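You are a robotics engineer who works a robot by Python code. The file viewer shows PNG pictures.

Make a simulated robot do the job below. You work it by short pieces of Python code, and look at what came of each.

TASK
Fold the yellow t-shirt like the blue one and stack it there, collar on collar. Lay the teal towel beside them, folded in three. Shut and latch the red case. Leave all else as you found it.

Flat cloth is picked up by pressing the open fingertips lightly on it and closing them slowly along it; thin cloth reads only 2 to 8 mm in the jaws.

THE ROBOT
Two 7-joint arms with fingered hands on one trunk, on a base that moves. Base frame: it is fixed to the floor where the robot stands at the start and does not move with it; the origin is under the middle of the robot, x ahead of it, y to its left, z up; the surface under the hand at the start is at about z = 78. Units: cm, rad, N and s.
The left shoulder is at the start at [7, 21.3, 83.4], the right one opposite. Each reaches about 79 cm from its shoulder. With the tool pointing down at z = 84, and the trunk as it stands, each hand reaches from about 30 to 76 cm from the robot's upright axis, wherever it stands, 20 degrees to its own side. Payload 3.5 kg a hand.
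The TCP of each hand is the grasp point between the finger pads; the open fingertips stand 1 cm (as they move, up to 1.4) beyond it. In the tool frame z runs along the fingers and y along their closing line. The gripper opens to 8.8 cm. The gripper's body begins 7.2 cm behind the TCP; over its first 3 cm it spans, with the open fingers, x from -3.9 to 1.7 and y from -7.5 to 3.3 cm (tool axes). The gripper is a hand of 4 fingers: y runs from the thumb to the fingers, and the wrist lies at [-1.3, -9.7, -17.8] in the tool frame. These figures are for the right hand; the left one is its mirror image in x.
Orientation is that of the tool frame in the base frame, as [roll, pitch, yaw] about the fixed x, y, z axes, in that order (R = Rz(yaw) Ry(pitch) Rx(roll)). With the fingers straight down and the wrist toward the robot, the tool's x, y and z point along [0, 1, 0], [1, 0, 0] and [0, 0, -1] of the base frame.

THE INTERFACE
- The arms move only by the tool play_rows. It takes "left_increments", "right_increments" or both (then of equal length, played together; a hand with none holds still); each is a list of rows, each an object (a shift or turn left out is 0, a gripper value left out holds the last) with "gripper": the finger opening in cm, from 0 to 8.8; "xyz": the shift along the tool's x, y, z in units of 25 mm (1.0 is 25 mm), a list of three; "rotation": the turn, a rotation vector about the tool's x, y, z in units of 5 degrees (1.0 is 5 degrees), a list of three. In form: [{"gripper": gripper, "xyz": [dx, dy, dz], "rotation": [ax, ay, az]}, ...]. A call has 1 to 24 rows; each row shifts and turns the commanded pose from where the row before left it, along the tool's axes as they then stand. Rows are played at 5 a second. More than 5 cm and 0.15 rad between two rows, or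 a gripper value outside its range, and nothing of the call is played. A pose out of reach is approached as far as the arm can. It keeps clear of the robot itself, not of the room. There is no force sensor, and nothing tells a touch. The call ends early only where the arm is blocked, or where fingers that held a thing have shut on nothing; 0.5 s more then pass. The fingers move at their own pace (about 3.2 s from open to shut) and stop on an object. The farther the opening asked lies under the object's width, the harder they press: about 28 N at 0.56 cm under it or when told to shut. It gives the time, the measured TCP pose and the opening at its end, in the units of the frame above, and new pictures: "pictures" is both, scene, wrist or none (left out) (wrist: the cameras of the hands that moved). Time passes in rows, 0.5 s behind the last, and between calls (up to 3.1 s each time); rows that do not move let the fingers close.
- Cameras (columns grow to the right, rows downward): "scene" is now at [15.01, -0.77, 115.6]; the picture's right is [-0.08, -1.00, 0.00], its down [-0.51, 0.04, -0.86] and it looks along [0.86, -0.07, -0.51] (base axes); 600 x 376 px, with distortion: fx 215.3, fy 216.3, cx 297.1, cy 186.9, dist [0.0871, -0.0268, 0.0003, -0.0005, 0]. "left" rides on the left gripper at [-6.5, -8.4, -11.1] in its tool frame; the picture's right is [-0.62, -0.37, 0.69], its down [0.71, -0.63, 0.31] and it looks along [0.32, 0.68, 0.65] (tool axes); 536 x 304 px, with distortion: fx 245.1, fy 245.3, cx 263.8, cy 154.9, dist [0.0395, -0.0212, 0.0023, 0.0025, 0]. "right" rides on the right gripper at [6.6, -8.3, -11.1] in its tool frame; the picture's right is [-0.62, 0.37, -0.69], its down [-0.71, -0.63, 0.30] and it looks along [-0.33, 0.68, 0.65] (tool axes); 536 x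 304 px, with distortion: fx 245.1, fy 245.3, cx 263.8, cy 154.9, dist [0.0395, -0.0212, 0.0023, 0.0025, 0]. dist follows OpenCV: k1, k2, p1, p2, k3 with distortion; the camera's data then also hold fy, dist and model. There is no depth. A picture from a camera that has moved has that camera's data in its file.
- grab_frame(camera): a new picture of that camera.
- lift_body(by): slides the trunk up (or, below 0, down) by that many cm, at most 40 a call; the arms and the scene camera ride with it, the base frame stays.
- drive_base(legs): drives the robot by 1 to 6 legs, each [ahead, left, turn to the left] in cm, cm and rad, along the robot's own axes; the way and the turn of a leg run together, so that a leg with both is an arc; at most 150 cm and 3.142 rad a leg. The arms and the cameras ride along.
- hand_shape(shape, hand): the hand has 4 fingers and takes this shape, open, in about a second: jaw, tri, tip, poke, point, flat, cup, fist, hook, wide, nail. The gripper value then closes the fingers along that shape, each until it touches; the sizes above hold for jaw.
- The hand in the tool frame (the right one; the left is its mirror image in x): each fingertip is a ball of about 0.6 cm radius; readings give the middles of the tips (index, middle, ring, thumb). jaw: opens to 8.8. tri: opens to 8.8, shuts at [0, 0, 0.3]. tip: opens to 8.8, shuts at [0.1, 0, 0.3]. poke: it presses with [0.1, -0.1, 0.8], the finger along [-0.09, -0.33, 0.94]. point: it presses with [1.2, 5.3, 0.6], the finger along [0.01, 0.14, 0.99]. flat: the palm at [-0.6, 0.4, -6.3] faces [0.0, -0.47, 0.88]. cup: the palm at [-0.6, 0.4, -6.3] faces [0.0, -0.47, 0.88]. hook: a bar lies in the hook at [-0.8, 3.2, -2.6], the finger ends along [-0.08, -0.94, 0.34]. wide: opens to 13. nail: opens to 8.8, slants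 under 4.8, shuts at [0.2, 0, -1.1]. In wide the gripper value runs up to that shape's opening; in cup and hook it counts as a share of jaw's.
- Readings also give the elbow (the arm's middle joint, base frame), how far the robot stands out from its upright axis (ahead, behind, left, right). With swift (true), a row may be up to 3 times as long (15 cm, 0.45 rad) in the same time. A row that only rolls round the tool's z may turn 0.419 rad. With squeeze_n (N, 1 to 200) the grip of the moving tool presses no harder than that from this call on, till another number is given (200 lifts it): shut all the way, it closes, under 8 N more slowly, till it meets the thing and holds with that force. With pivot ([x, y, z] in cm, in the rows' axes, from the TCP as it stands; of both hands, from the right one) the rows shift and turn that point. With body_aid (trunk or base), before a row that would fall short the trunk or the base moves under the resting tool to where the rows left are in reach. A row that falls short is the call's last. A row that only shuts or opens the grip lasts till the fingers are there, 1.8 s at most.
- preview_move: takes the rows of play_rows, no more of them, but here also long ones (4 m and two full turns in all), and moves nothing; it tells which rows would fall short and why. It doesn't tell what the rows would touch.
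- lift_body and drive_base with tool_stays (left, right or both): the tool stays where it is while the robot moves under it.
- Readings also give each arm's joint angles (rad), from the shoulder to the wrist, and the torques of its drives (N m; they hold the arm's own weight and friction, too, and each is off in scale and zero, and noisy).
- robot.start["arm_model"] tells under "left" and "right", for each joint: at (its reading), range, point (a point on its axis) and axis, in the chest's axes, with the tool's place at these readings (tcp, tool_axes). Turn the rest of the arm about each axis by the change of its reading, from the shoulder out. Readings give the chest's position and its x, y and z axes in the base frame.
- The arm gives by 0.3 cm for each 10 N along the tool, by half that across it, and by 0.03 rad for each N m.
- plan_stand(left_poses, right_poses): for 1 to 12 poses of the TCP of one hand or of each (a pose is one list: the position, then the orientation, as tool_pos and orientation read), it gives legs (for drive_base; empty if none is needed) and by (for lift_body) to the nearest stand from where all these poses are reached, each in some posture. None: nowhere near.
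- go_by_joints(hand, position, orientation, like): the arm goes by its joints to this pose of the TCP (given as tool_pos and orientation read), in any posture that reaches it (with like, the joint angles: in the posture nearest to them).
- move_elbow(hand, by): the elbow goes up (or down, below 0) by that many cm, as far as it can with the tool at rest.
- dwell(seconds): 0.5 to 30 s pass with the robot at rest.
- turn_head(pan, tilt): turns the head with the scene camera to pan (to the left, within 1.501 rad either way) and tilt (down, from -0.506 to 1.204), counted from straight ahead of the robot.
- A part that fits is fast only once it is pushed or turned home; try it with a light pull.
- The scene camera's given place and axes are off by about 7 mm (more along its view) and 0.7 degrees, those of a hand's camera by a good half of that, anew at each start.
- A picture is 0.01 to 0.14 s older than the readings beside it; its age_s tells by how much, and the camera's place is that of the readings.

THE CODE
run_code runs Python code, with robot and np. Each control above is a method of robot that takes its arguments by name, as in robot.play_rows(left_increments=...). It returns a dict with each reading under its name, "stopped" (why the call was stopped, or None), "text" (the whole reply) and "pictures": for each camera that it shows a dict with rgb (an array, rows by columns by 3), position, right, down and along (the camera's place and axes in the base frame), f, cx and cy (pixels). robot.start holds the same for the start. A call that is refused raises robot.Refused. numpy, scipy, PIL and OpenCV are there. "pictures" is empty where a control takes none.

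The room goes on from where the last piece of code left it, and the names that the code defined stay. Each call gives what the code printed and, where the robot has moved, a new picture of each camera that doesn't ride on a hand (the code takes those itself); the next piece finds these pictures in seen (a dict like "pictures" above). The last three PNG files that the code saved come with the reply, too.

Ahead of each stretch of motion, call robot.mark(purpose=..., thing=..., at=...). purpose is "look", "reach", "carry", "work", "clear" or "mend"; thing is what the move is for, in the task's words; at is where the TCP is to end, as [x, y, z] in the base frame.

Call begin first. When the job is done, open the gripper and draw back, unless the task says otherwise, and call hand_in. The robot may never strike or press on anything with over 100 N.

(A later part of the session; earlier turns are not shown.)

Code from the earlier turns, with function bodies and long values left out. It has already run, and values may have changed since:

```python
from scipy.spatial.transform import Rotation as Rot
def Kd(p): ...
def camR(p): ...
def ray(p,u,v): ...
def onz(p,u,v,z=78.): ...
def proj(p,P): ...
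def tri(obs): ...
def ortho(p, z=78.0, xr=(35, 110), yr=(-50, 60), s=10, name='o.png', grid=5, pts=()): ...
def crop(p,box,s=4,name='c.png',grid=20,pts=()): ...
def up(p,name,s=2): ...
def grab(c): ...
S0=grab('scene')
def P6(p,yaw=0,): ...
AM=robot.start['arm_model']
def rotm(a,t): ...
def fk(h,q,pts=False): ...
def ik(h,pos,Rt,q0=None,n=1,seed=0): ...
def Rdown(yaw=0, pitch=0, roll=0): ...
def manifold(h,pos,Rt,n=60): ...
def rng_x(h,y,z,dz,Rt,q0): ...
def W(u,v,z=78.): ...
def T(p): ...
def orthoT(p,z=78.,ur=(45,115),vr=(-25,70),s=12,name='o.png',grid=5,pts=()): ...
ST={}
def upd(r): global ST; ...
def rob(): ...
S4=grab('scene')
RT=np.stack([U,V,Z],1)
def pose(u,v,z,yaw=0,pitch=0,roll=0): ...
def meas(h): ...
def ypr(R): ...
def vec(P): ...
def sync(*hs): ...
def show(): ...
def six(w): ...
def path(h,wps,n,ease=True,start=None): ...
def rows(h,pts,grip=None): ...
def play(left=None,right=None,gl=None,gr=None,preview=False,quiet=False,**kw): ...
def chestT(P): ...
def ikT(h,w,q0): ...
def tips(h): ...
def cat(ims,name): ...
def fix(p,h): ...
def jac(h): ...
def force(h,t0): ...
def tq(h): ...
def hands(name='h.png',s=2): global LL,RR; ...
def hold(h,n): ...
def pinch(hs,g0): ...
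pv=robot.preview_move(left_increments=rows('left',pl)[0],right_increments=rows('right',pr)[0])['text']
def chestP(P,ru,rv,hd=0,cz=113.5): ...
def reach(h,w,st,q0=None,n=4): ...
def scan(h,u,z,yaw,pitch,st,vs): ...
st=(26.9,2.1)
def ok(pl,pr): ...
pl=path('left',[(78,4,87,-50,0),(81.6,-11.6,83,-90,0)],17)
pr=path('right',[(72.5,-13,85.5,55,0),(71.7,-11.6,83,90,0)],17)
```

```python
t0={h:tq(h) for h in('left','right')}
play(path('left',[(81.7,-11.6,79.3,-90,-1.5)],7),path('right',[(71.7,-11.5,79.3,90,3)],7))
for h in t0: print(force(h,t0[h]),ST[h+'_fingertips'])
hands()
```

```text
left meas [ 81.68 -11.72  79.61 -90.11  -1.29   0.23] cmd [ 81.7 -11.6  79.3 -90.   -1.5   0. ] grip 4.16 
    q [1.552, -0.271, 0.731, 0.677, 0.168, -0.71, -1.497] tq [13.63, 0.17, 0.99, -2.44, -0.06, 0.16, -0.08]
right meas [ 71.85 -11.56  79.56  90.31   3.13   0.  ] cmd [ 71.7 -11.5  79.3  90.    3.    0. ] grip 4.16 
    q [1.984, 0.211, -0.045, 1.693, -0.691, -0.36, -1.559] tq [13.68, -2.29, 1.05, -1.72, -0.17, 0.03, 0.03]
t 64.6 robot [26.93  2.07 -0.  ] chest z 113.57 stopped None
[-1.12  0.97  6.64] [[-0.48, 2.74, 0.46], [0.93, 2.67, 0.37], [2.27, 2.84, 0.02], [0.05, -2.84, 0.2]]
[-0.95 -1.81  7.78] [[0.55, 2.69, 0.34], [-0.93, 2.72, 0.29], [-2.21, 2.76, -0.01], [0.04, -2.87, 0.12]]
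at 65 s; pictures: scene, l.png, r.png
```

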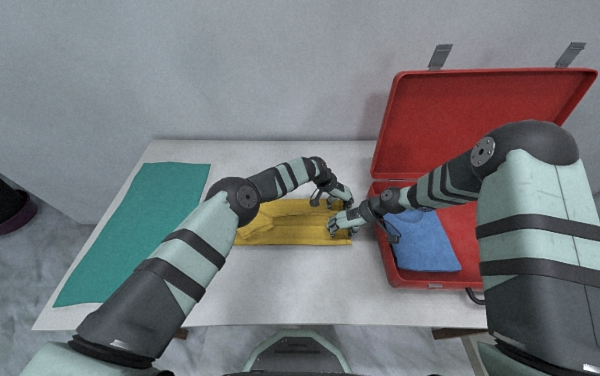

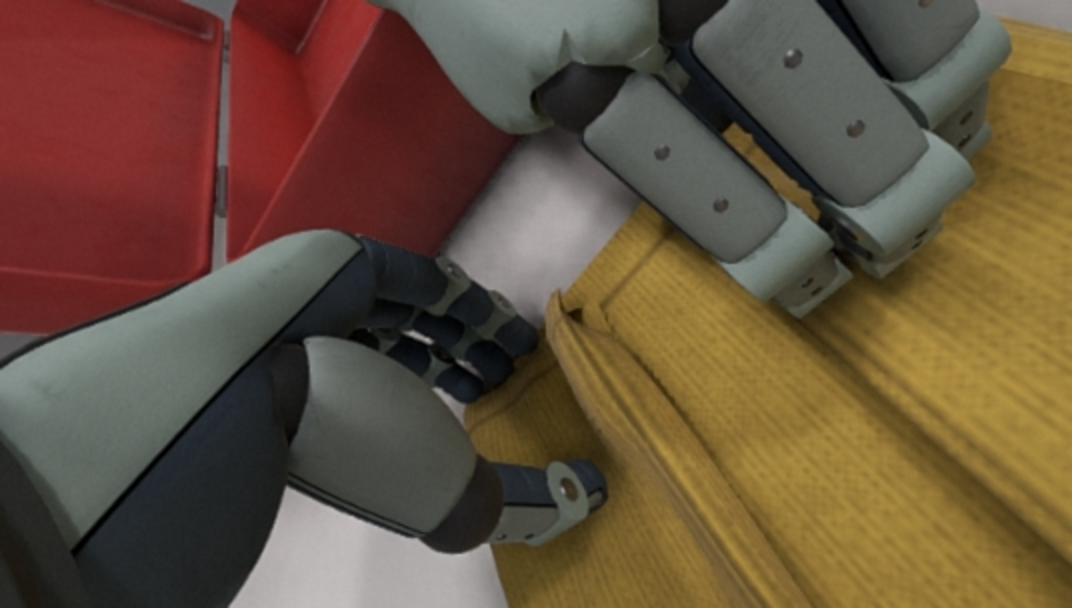

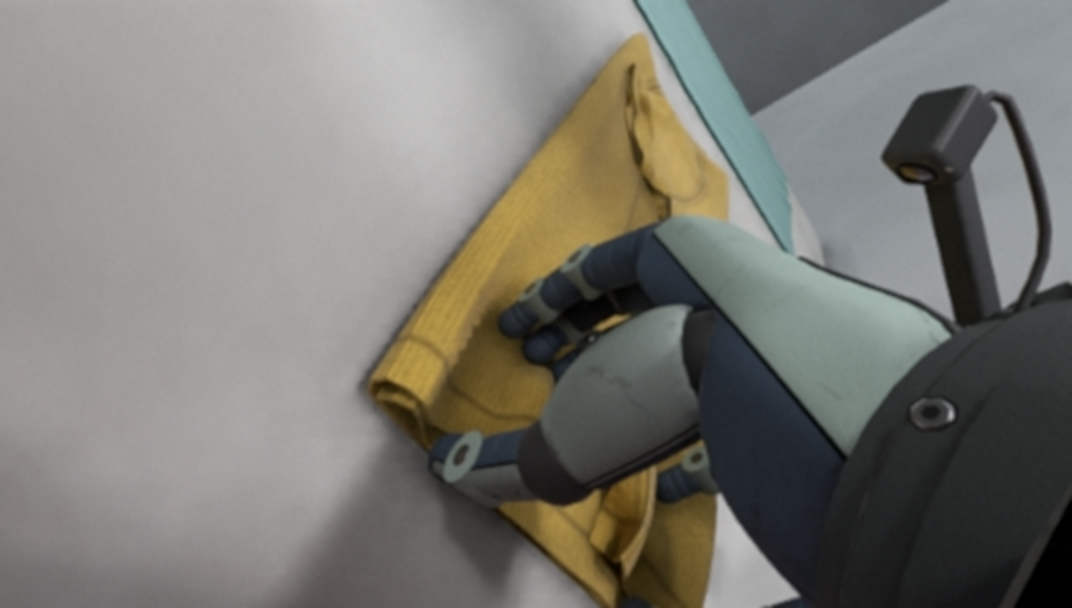

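```python
pinch(['left','right'],4.2)
for h in t0: print(force(h,t0[h]),ST[h+'_fingertips'])
hands();S=grab('scene');orthoT(S,78.8,(55,100),(-25,40),16,'a.png')
```

```text
left meas [ 81.72 -11.71  79.54 -90.11  -1.47   0.23] cmd [ 81.7 -11.6  79.3 -90.   -1.5   0. ] grip 0.7 
    q [1.553, -0.272, 0.73, 0.674, 0.169, -0.712, -1.497] tq [13.37, -0.02, 1.23, -2.71, -0.14, 0.16, -0.1]
right meas [ 71.83 -11.47  79.51  90.31   3.41   0.  ] cmd [ 71.7 -11.5  79.3  90.    3.    0. ] grip 1.07 
    q [1.983, 0.213, -0.045, 1.693, -0.693, -0.358, -1.56] tq [14.66, -2.05, 0.82, -1.22, -0.1, -0.11, 0.04]
t 68.2 robot [26.93  2.07 -0.  ] chest z 113.56 stopped None
[-1.9   2.02  7.44] [[-0.55, 1.03, 0.37], [0.89, 0.83, 0.25], [2.24, 0.71, 0.16], [-0.04, -0.49, -0.06]]
[ 0.71 -0.19  4.06] [[1.16, 1.01, 0.32], [-0.93, 1.31, 0.37], [-2.26, 0.92, 0.1], [0.34, -0.33, -0.08]]
at 68 s; pictures: scene, l.png, r.png, a.png
```

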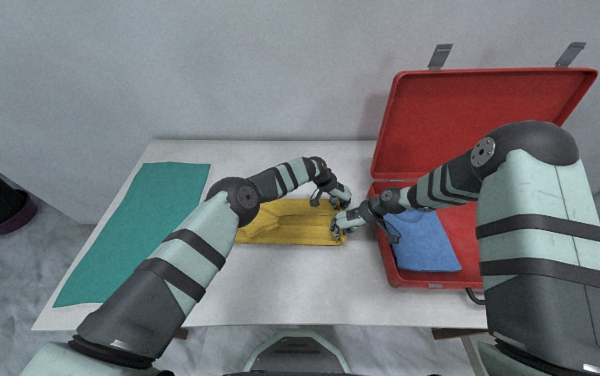

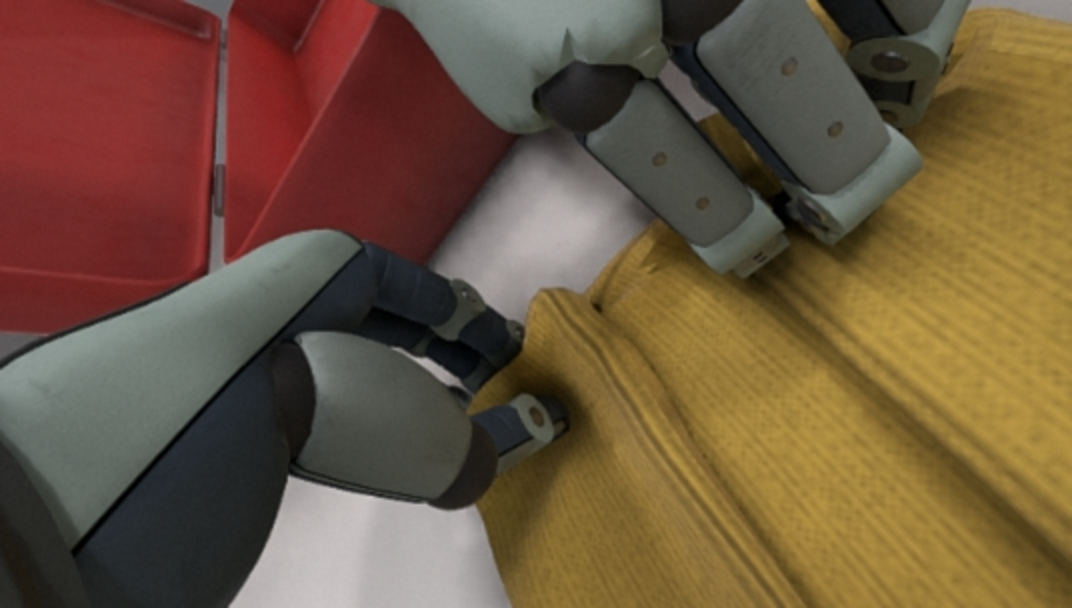

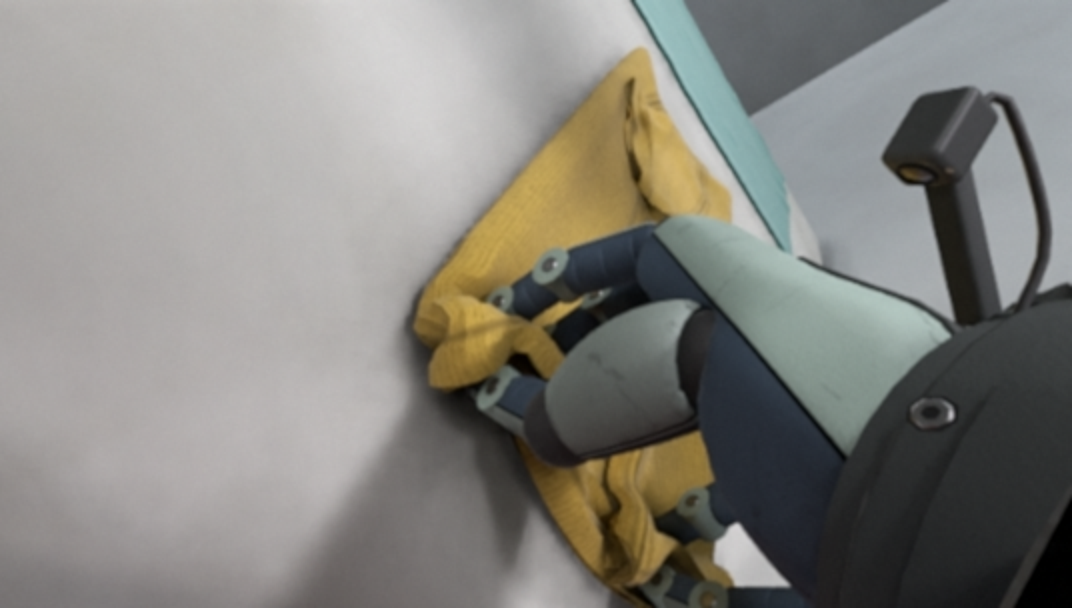

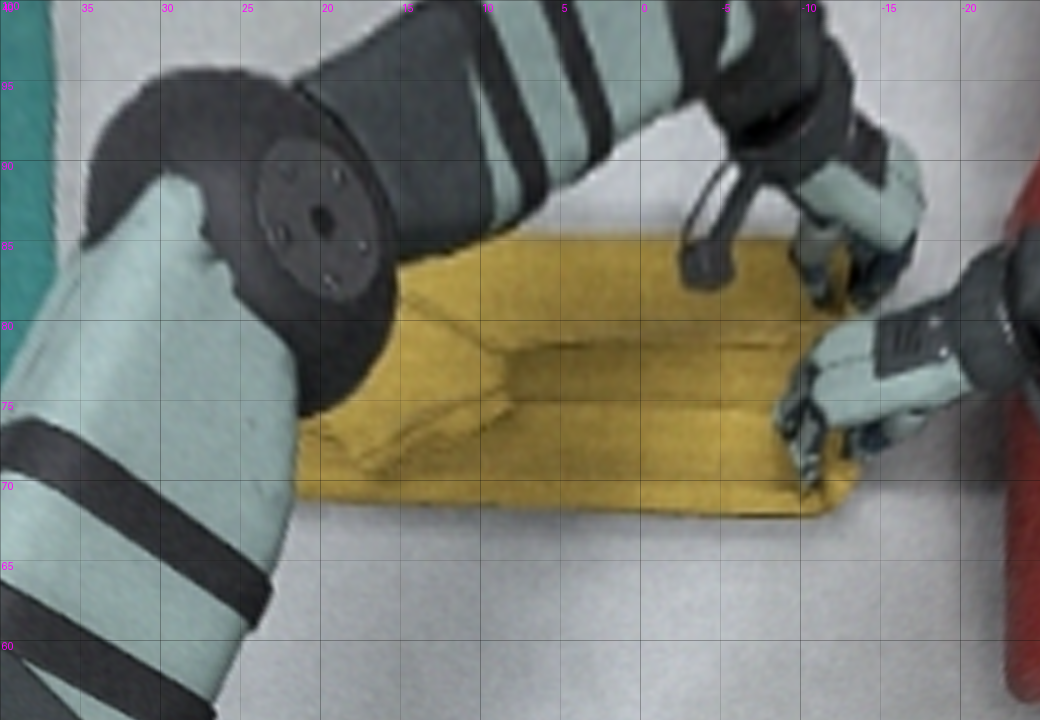

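```python
robot.mark(purpose='work',thing='yellow t-shirt: fold the hem up to the collar',at=list(W(82,20,83)))
wl=[(81.8,-10.3,82,-90,1),(81.9,-5.5,87.3,-90,5),(82.1,4,91.5,-90,11),(82.3,14,89.5,-90,17),(82.4,20,83.3,-90,22)]
wr=[(71.8,-10.3,82,90,1),(71.9,-5.5,87.3,90,-2),(72.1,4,91.5,90,-6),(72.3,14,89.5,90,-10),(72.4,20,83.3,90,-12)]
PL=path('left',wl,24);PR=path('right',wr,24)
if ok(PL,PR):
    r=play(PL[:12],PR[:12])
    hands()
```

```text
left meas [ 82.04   3.22  91.44 -89.79  10.29  -0.23] cmd [ 82.08   3.19  91.45 -90.    10.5    0.  ] grip 0.13 
    q [1.888, 0.346, 0.826, 1.326, 0.072, -0.707, -1.602] tq [15.27, -0.09, 4.66, -2.47, -0.98, 0.02, -0.12]
right meas [72.15  3.15 91.43 89.98 -5.59  0.12] cmd [72.08  3.21 91.46 90.   -5.68  0.  ] grip 0.65 
    q [2.347, -0.136, 0.239, 1.749, -0.492, -0.394, -1.077] tq [16.2, 2.39, 1.34, -2.99, -0.68, 0.04, 0.04]
t 71.8 robot [26.93  2.07 -0.  ] chest z 113.56 stopped None
at 72 s; pictures: scene, l.png, r.png
```

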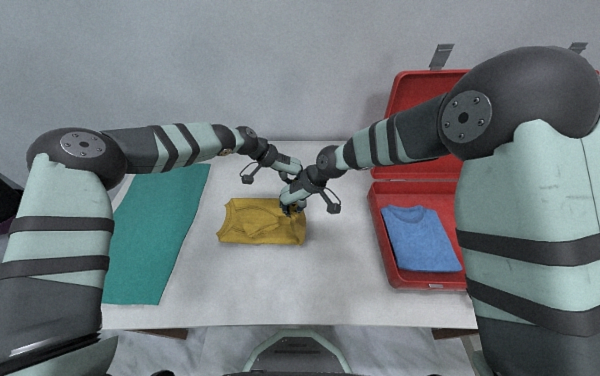

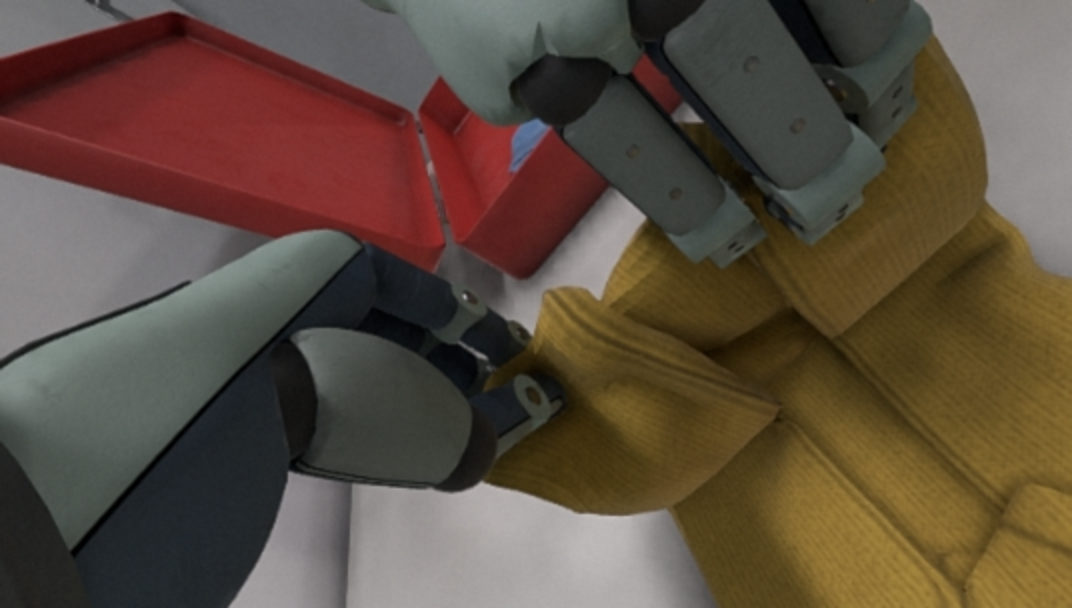

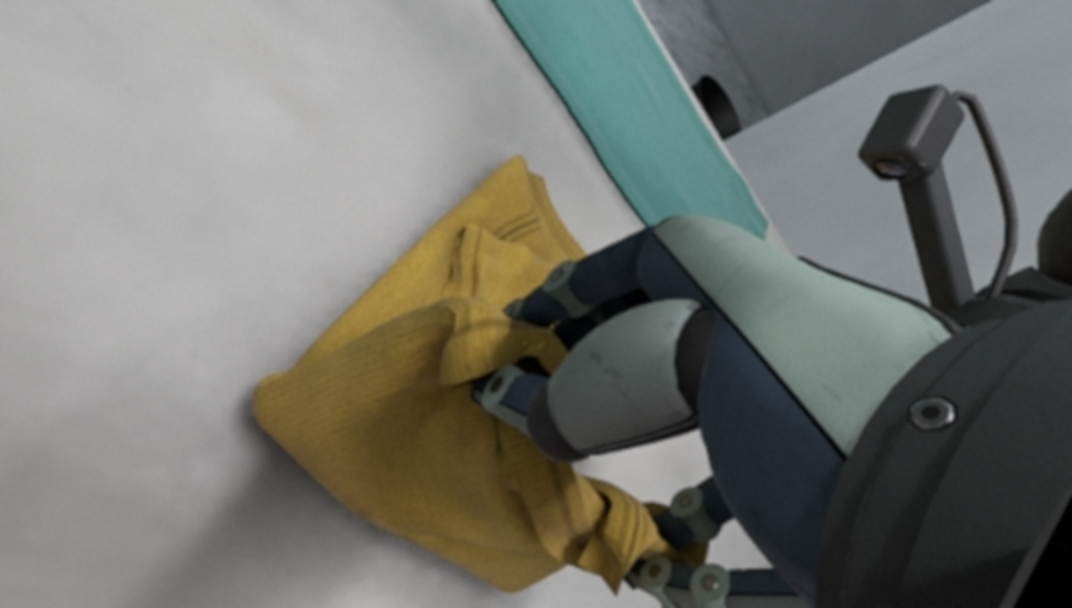

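```python
r=play(PL[12:],PR[12:])
hands();S=grab('scene');orthoT(S,79.3,(58,98),(-10,40),20,'a.png')
```

```text
left meas [ 82.41  19.97  83.35 -90.    22.09   0.  ] cmd [ 82.4  20.   83.3 -90.   22.    0. ] grip 0.08 
    q [1.583, 0.658, 0.808, 1.063, -0.194, -1.058, -1.833] tq [15.32, -0.18, 3.86, -1.43, -0.86, 0.02, -0.05]
right meas [ 72.44  19.98  83.26  90.01 -12.07  -0.06] cmd [ 72.4  20.   83.3  90.  -12.    0. ] grip 0.62 
    q [1.881, -0.396, 0.728, 1.136, 0.237, -0.513, -1.183] tq [16.69, 2.24, 3.09, -2.84, -0.53, 0.02, 0.08]
t 76.4 robot [26.93  2.07 -0.  ] chest z 113.49 stopped None
at 77 s; pictures: scene, l.png, r.png, a.png
```

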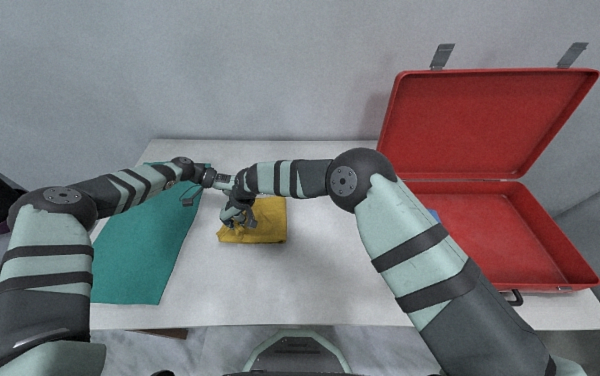

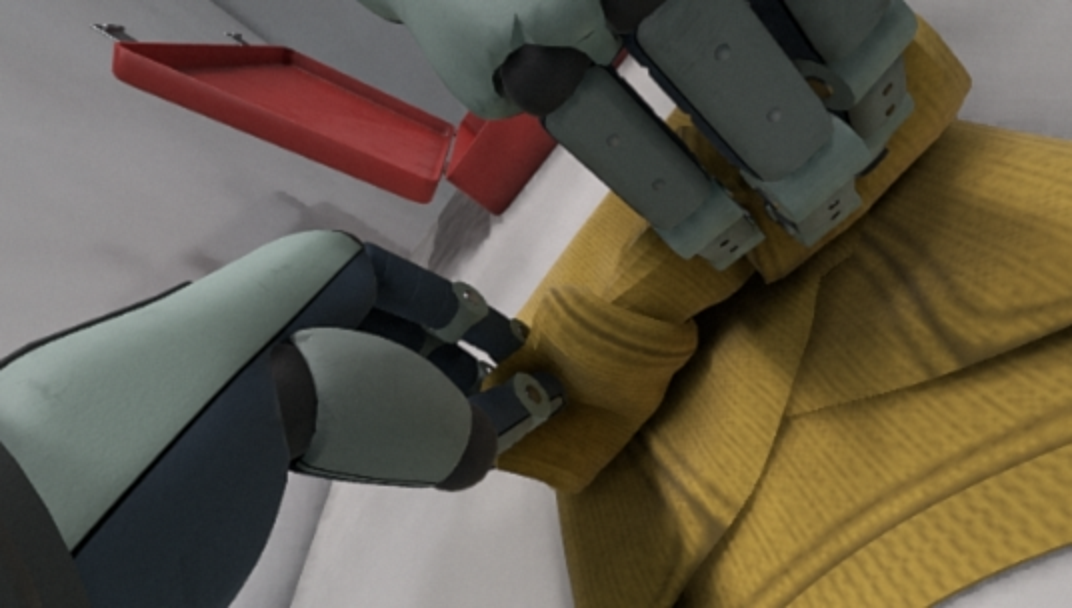

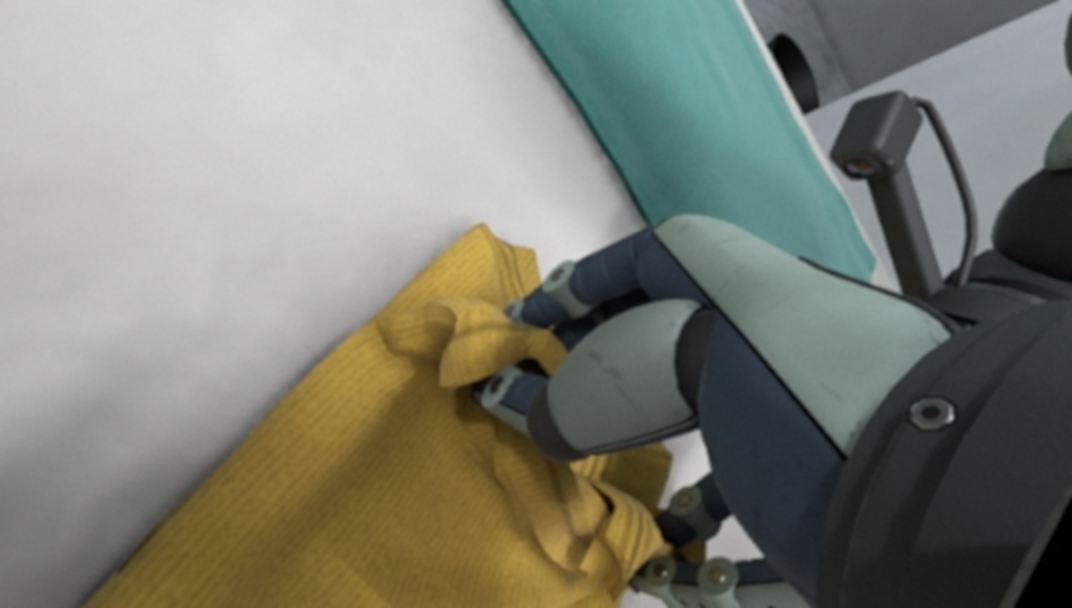

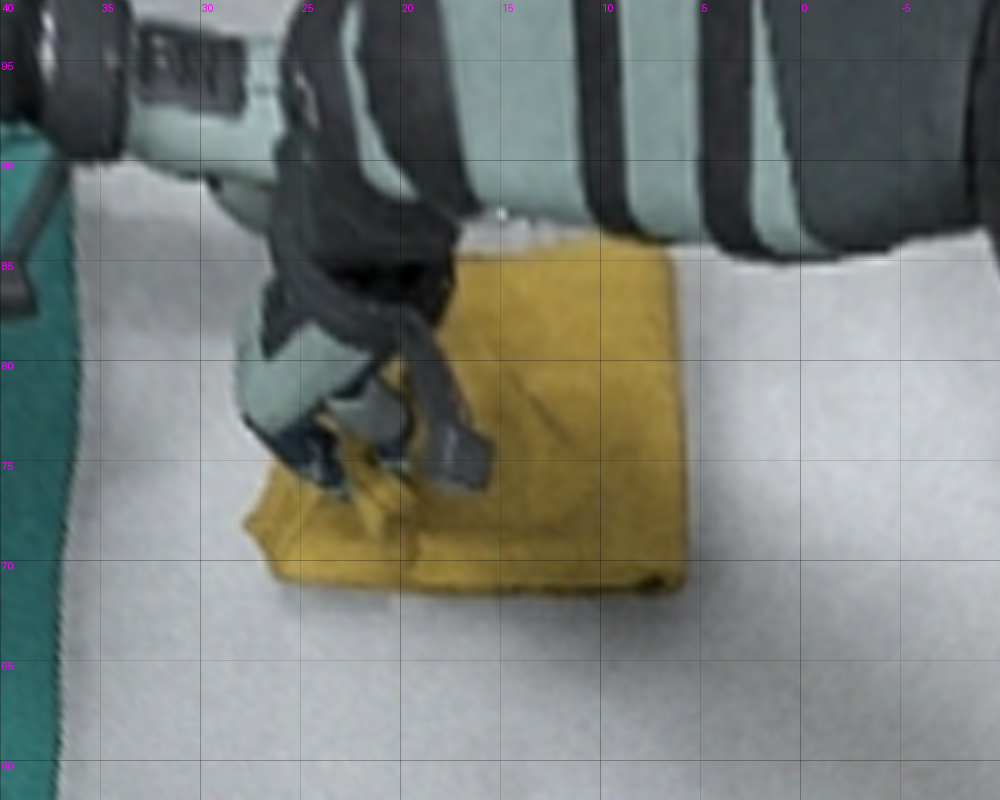

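```python
robot.mark(purpose='clear',thing='yellow t-shirt: hem',at=list(W(82.4,27.5,86)))
pl=path('left',[(82.4,20.2,82.7,-90,12),(82.4,20.6,82.1,-90,0)],8,False);pr=path('right',[(72.2,20.2,82.7,90,-7),(72.1,20.6,82.1,90,0)],8,False)
pl+=path('left',[(82.4,22.5,82,-90,-6),(82.4,27.3,82,-90,-7),(82.4,28,86,-90,-7)],12,False,pl[-1]);pr+=path('right',[(72.1,22.5,82,90,6),(72.1,27.3,82,90,7),(71.5,27,86,90,8)],12,False,pr[-1])
if ok(pl,pr):
    r=play(pl,pr,4.5,4.5)
    hands();S=grab('scene');orthoT(S,79.3,(58,98),(-10,40),20,'a.png')
```

```text
left meas [ 82.37  27.96  86.08 -89.91  -6.91  -0.17] cmd [ 82.4  28.   86.  -90.   -7.    0. ] grip 4.55 
    q [1.983, 0.531, 0.415, 1.225, 0.141, -0.925, -1.948] tq [14.41, -2.41, 2.92, -3.39, -0.63, -0.18, -0.03]
right meas [71.52 26.98 85.89 89.89  7.83 -0.29] cmd [71.5 27.  86.  90.   8.   0. ] grip 4.5 
    q [1.799, -0.326, 0.829, 1.157, 0.026, -0.332, -1.197] tq [16.47, 1.56, 4.23, -2.71, -0.87, 0.06, 0.05]
t 81.4 robot [26.93  2.07 -0.  ] chest z 113.52 stopped None
at 81 s; pictures: scene, l.png, r.png, a.png
```

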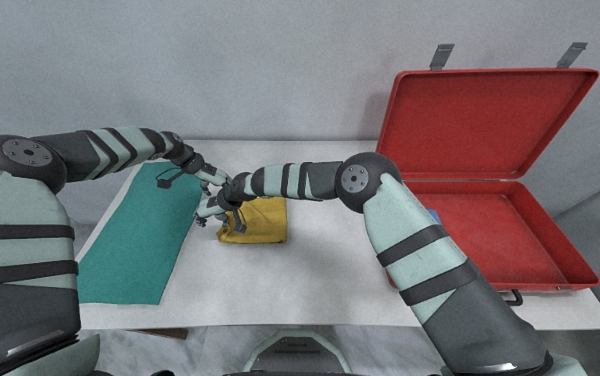

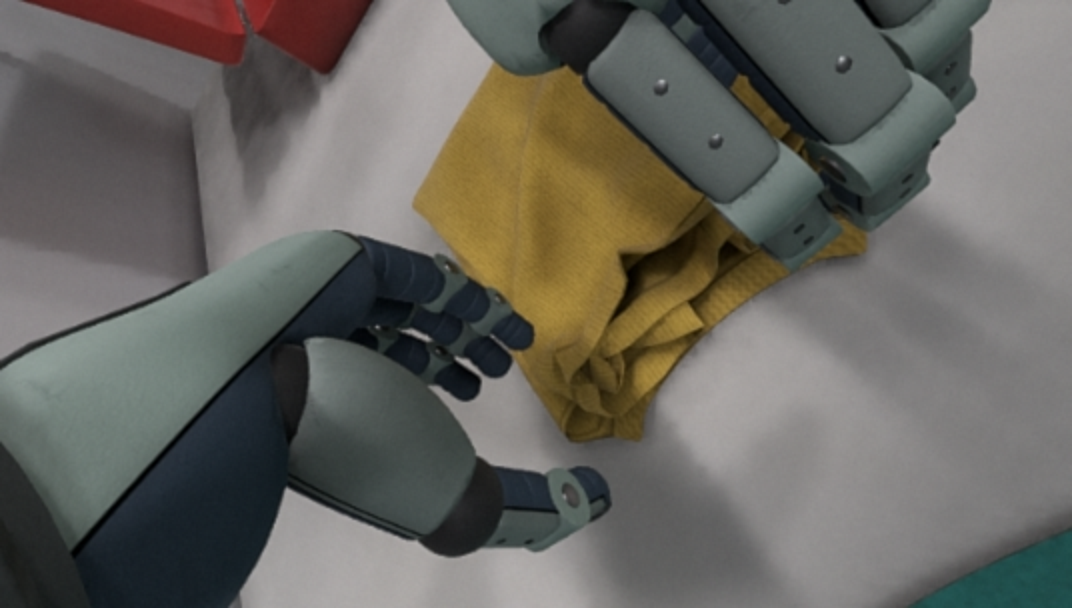

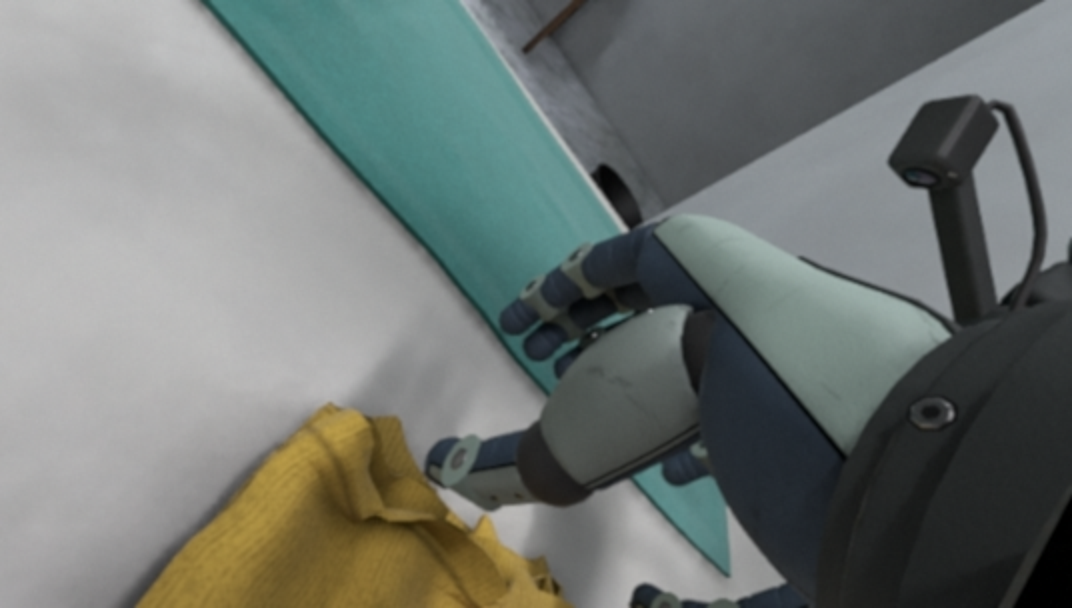

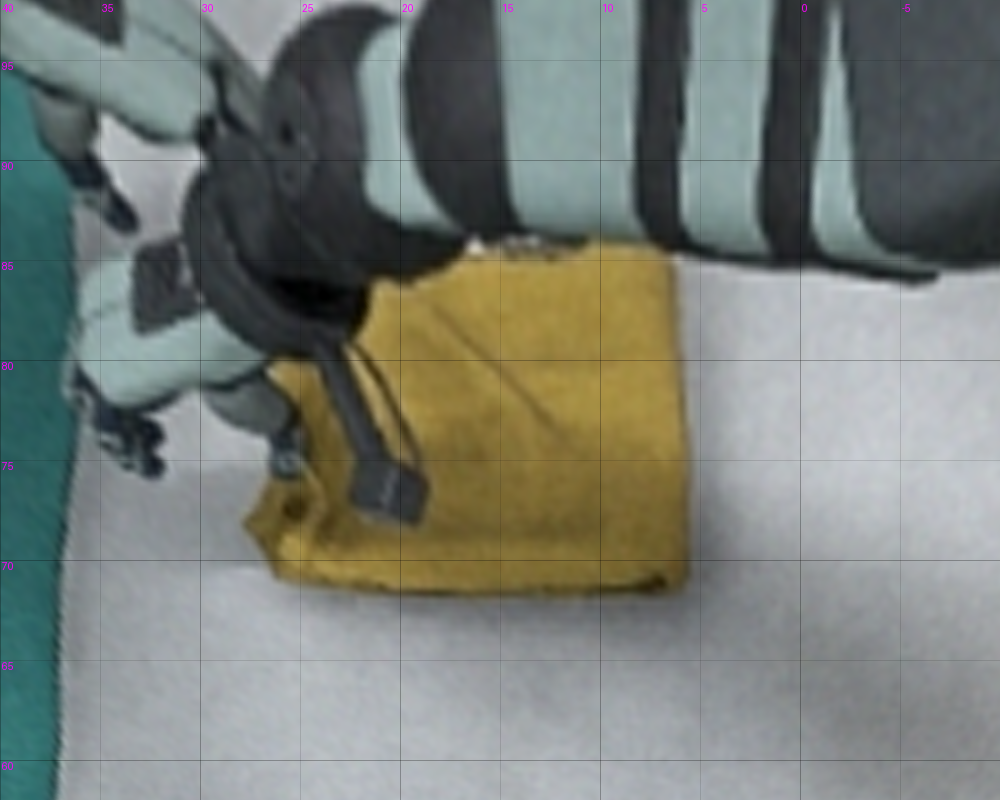

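```python
robot.mark(purpose='reach',thing='folded yellow t-shirt: fold end',at=list(W(77.2,8,79.6)))
pl=path('left',[(81.5,25,88,-90,-7),(77.2,8.0,85.5,-90,-8)],20);pr=path('right',[(70,10,92,75,5),(70,-30,99,15,0)],20)
if ok(pl,pr):
    r=play(pl,pr,4.8,4.5)
    hands();S=grab('scene');S6=S;L6=LL
    A=orthoT(LL,79.3,(62,92),(0,30),20,None,1,[T(t) for t in tips('left')]);B=orthoT(S,79.3,(62,92),(0,30),20,None,1)
    cat([A,B],'c.png')
```

```text
left meas [ 77.16   7.97  85.59 -89.89  -7.88   0.  ] cmd [ 77.2   8.   85.5 -90.   -8.    0. ] grip 4.68 
    q [2.0, 0.284, 0.648, 1.56, 0.216, -0.513, -1.632] tq [14.7, 0.15, 3.95, -2.35, -0.66, 0.01, -0.07]
right meas [ 70.06 -30.03  98.95  15.02   0.21   0.11] cmd [ 70. -30.  99.  15.  -0.   0.] grip 4.5 
    q [2.969, 1.311, 0.379, 2.22, 0.995, 0.0, -1.018] tq [6.91, -10.87, 5.34, -1.7, -0.78, 0.17, 0.08]
t 86.6 robot [26.93  2.07 -0.  ] chest z 113.61 stopped None
at 87 s; pictures: scene, l.png, r.png, c.png
```

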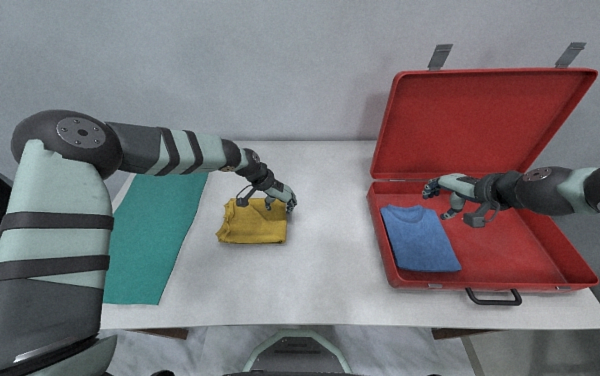

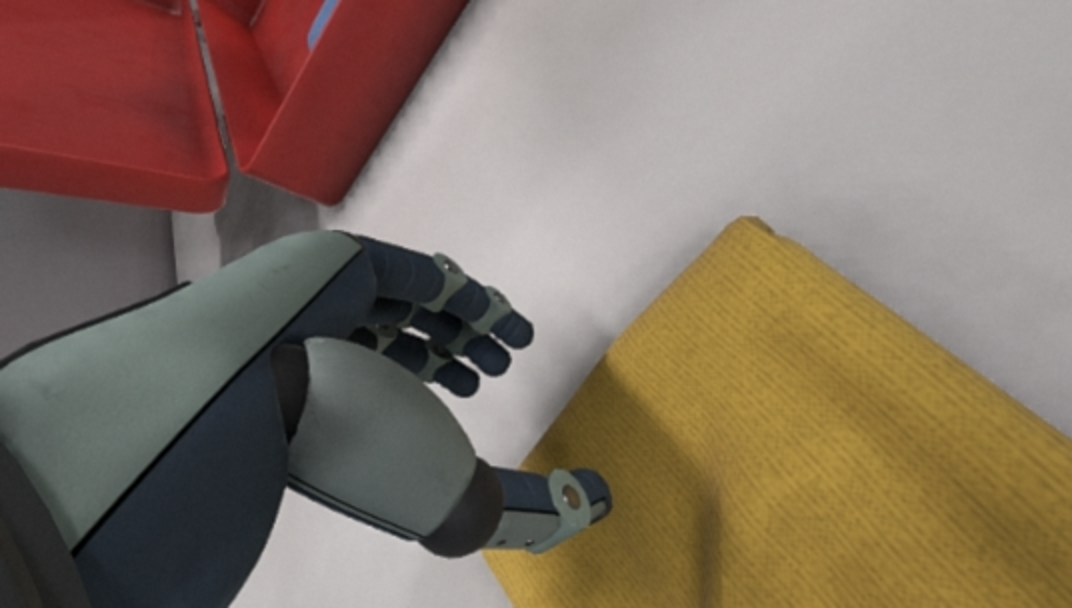

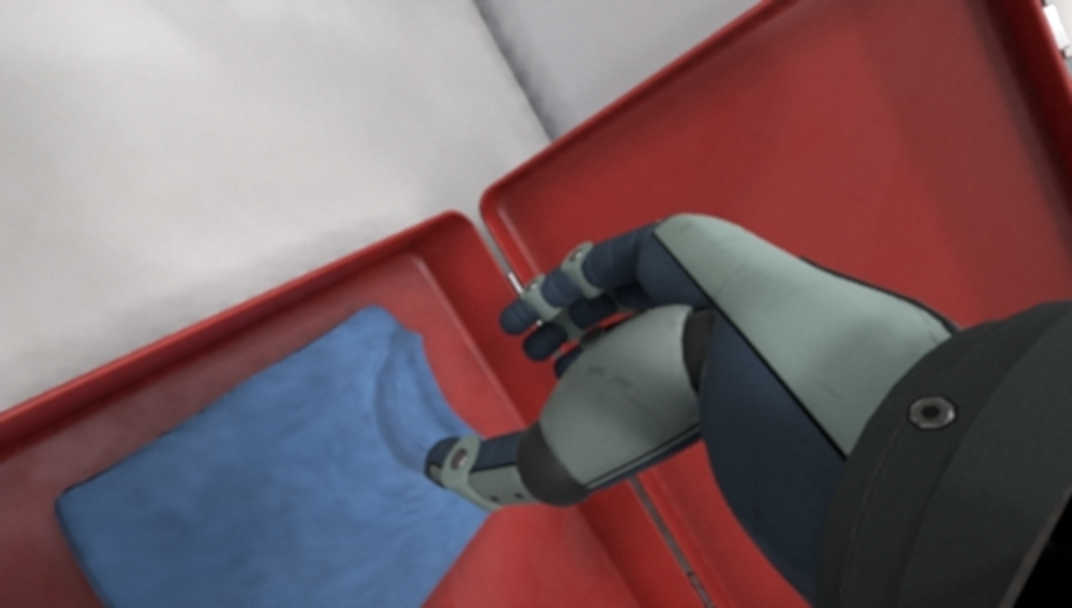

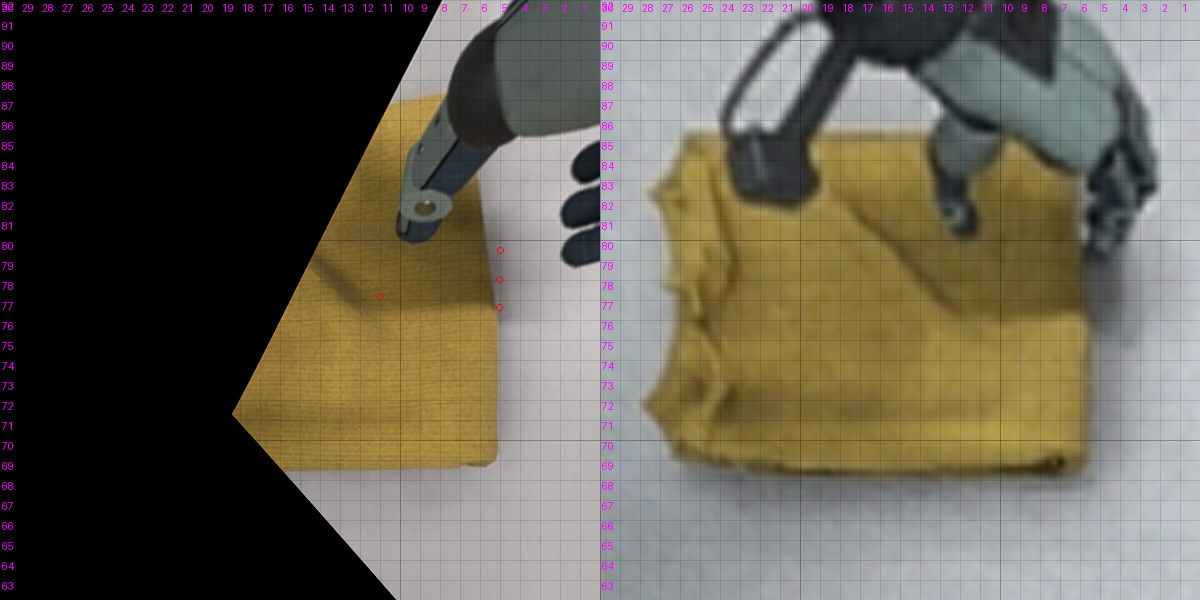

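```python
R6=RR
crop(S6,(360,165,600,320),5,'a.png',10)
crop(S6,(360,30,600,190),5,'b.png',10)
crop(R6,(0,80,300,304),4,'c.png',20)
```

```text
at 87 s; pictures: a.png, b.png, c.png
```

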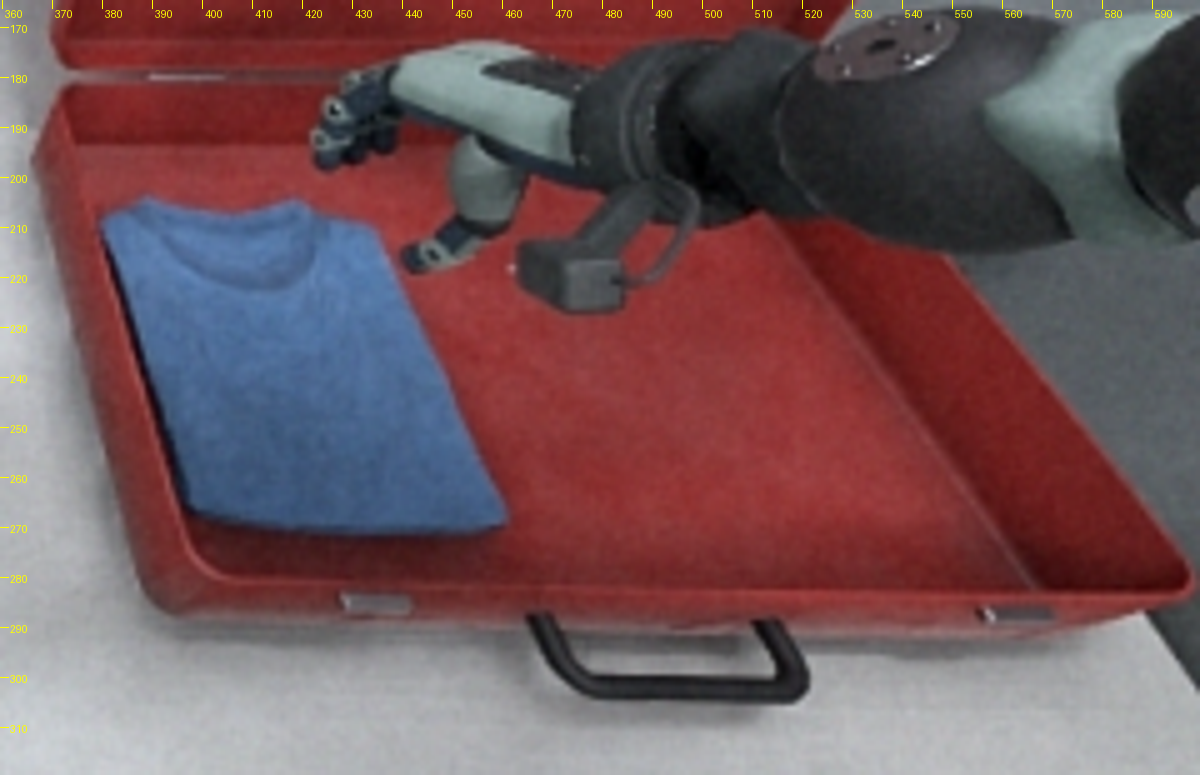

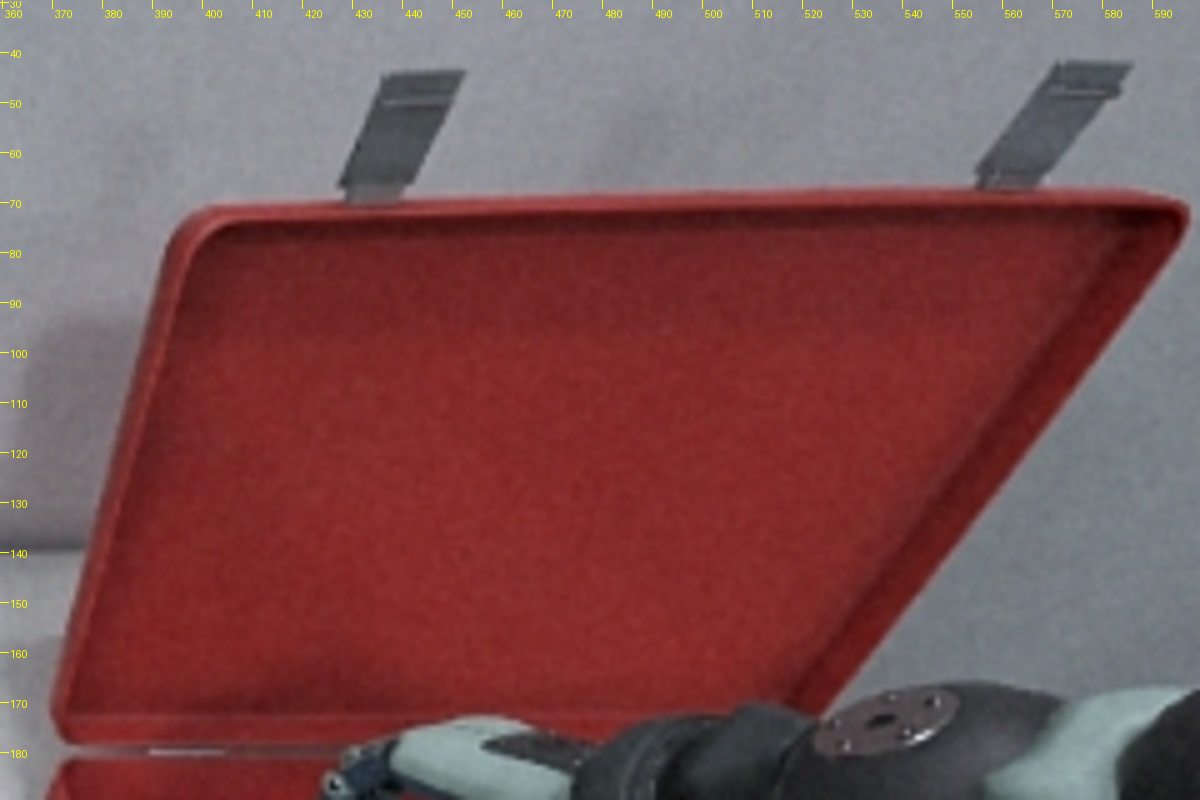

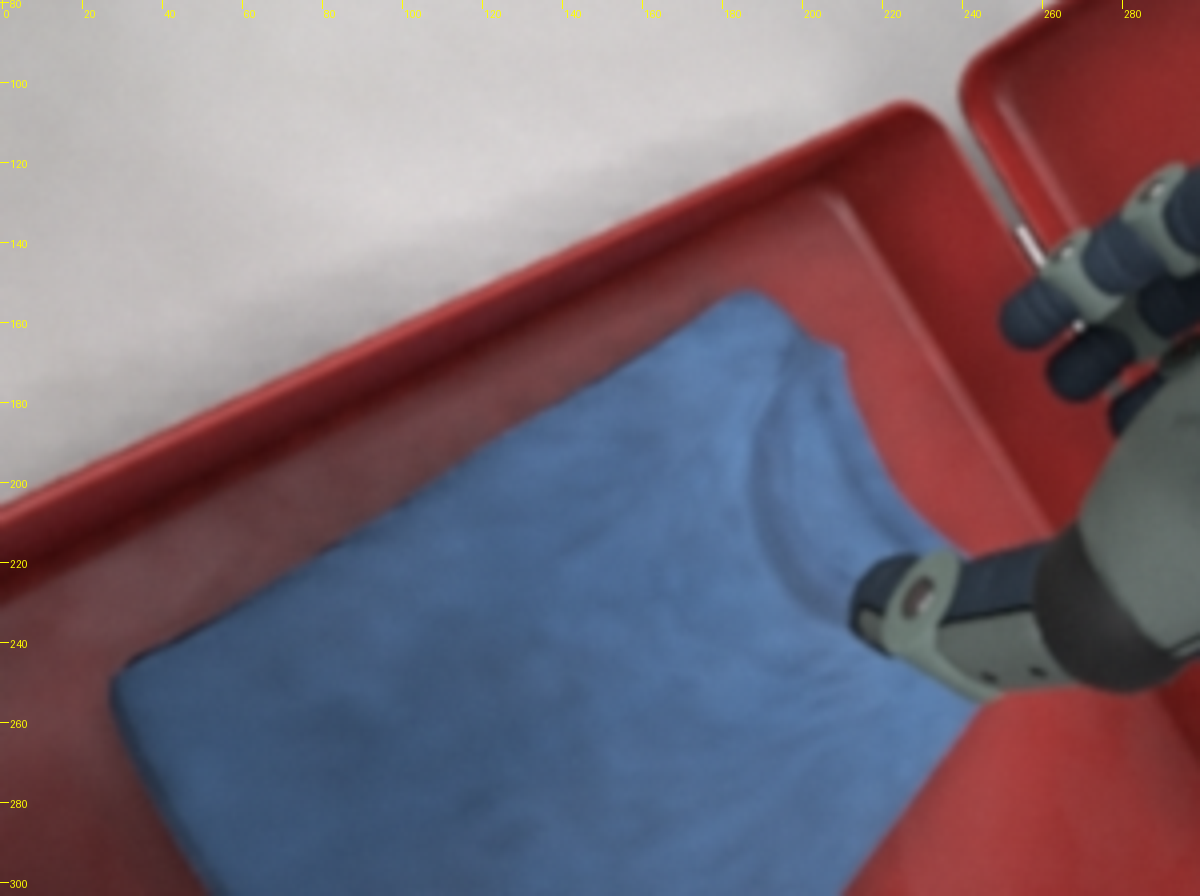

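```python
pts={'collar L':[(S6,389,204),(R6,210.5,167),(S4,290.5,196.5)],
'collar R':[(S6,419.5,204.5),(S4,311.5,189),(S0,482,194.5)],
'shoulder L':[(S6,379.5,209),(R6,186,152),(S4,284.5,203)],
'shoulder R':[(S6,434,210),(S4,322.5,188.7),(S0,504,199)],
'near L':[(S6,397.5,267),(R6,28,250),(S4,310,238.5)],
'near R':[(S6,461,268),(S4,349.5,220.5)],
'catch L':[(S6,434.5,285),(S4,335.3,238),(S0,519,242.5)],
'hinge L':[(S6,397,180),(S4,288,175.5),(R6,262,150)],
'rim back L':[(S6,373,181.5),(S4,272,183.5),(S0,424,165),(R6,227,105)],
'rim front L':[(S6,401,279),(S4,310,242.5),(S0,467,227.5)],
'lid top L':[(S6,396.5,73),(S4,251,95),(S0,449.5,51.5)],
'latch tip L':[(S6,444,44),(S4,272,71.5),(S0,491.5,25.5)],
'latch root L':[(S6,435,66.5),(S4,273.3,87.3),(S0,485.5,45.5)]}
for k,o in pts.items():
    X,e=tri(o);print(k,T(X),e)
orthoT(S6,84.7,(48,95),(-80,-15),16,'a.png',1)
orthoT(S6,80.2,(48,95),(-80,-15),16,'b.png',1)
```

```text
collar L [ 81.21 -28.88  81.64] [array([ 0.1, -0.7]), array([-2. ,  1.1]), array([-0.2, -0.2])]
collar R [ 82.92 -40.27  78.76] [array([-0.8, -0.6]), array([0.5, 0.5]), array([ 0.5, -0.3])]
shoulder L [ 79.41 -25.36  81.35] [array([-0.1, -0.6]), array([-1.7,  0.9]), array([-0. , -0.1])]
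shoulder R [ 80.35 -44.1   79.31] [array([ 0.1, -0.5]), array([0.2, 0.5]), array([-0.2, -0.3])]
near L [ 61.71 -26.3   79.54] [array([-0.8, -1.9]), array([-4.1,  5.3]), array([-0.2,  0.4])]
near R [ 60.85 -42.59  80.75] [array([-0.1,  0. ]), array([ 0. , -0.1])]
catch L [ 55.7  -32.26  83.63] [array([ 0.2, -0.2]), array([0.5, 0.3]), array([-1.3, -0.5])]
hinge L [ 85.87 -30.44  88.21] [array([ 0. , -0.1]), array([0.1, 0.4]), array([ 0.9, -0.5])]
rim back L [ 86.42 -23.27  86.22] [array([-0.7,  1.1]), array([-0.6,  1.2]), array([-0.2, -2.3]), array([3. , 4.3])]
rim front L [ 56.94 -23.76  84.94] [array([-1. , -1.8]), array([1.5, 1.6]), array([-0.4, -1.3])]
lid top L [ 98.61 -24.11 115.82] [array([ 1.8, -1.1]), array([0.2, 0.8]), array([-1.6,  0.2])]
latch tip L [ 99.43 -32.72 121.52] [array([ 0.4, -0.9]), array([0.6, 0.6]), array([-0.9, -0. ])]
latch root L [ 98.44 -32.54 117.05] [array([ 0.1, -0.7]), array([1.1, 0.5]), array([-1.4, -0.1])]
at 87 s; pictures: a.png, b.png
```

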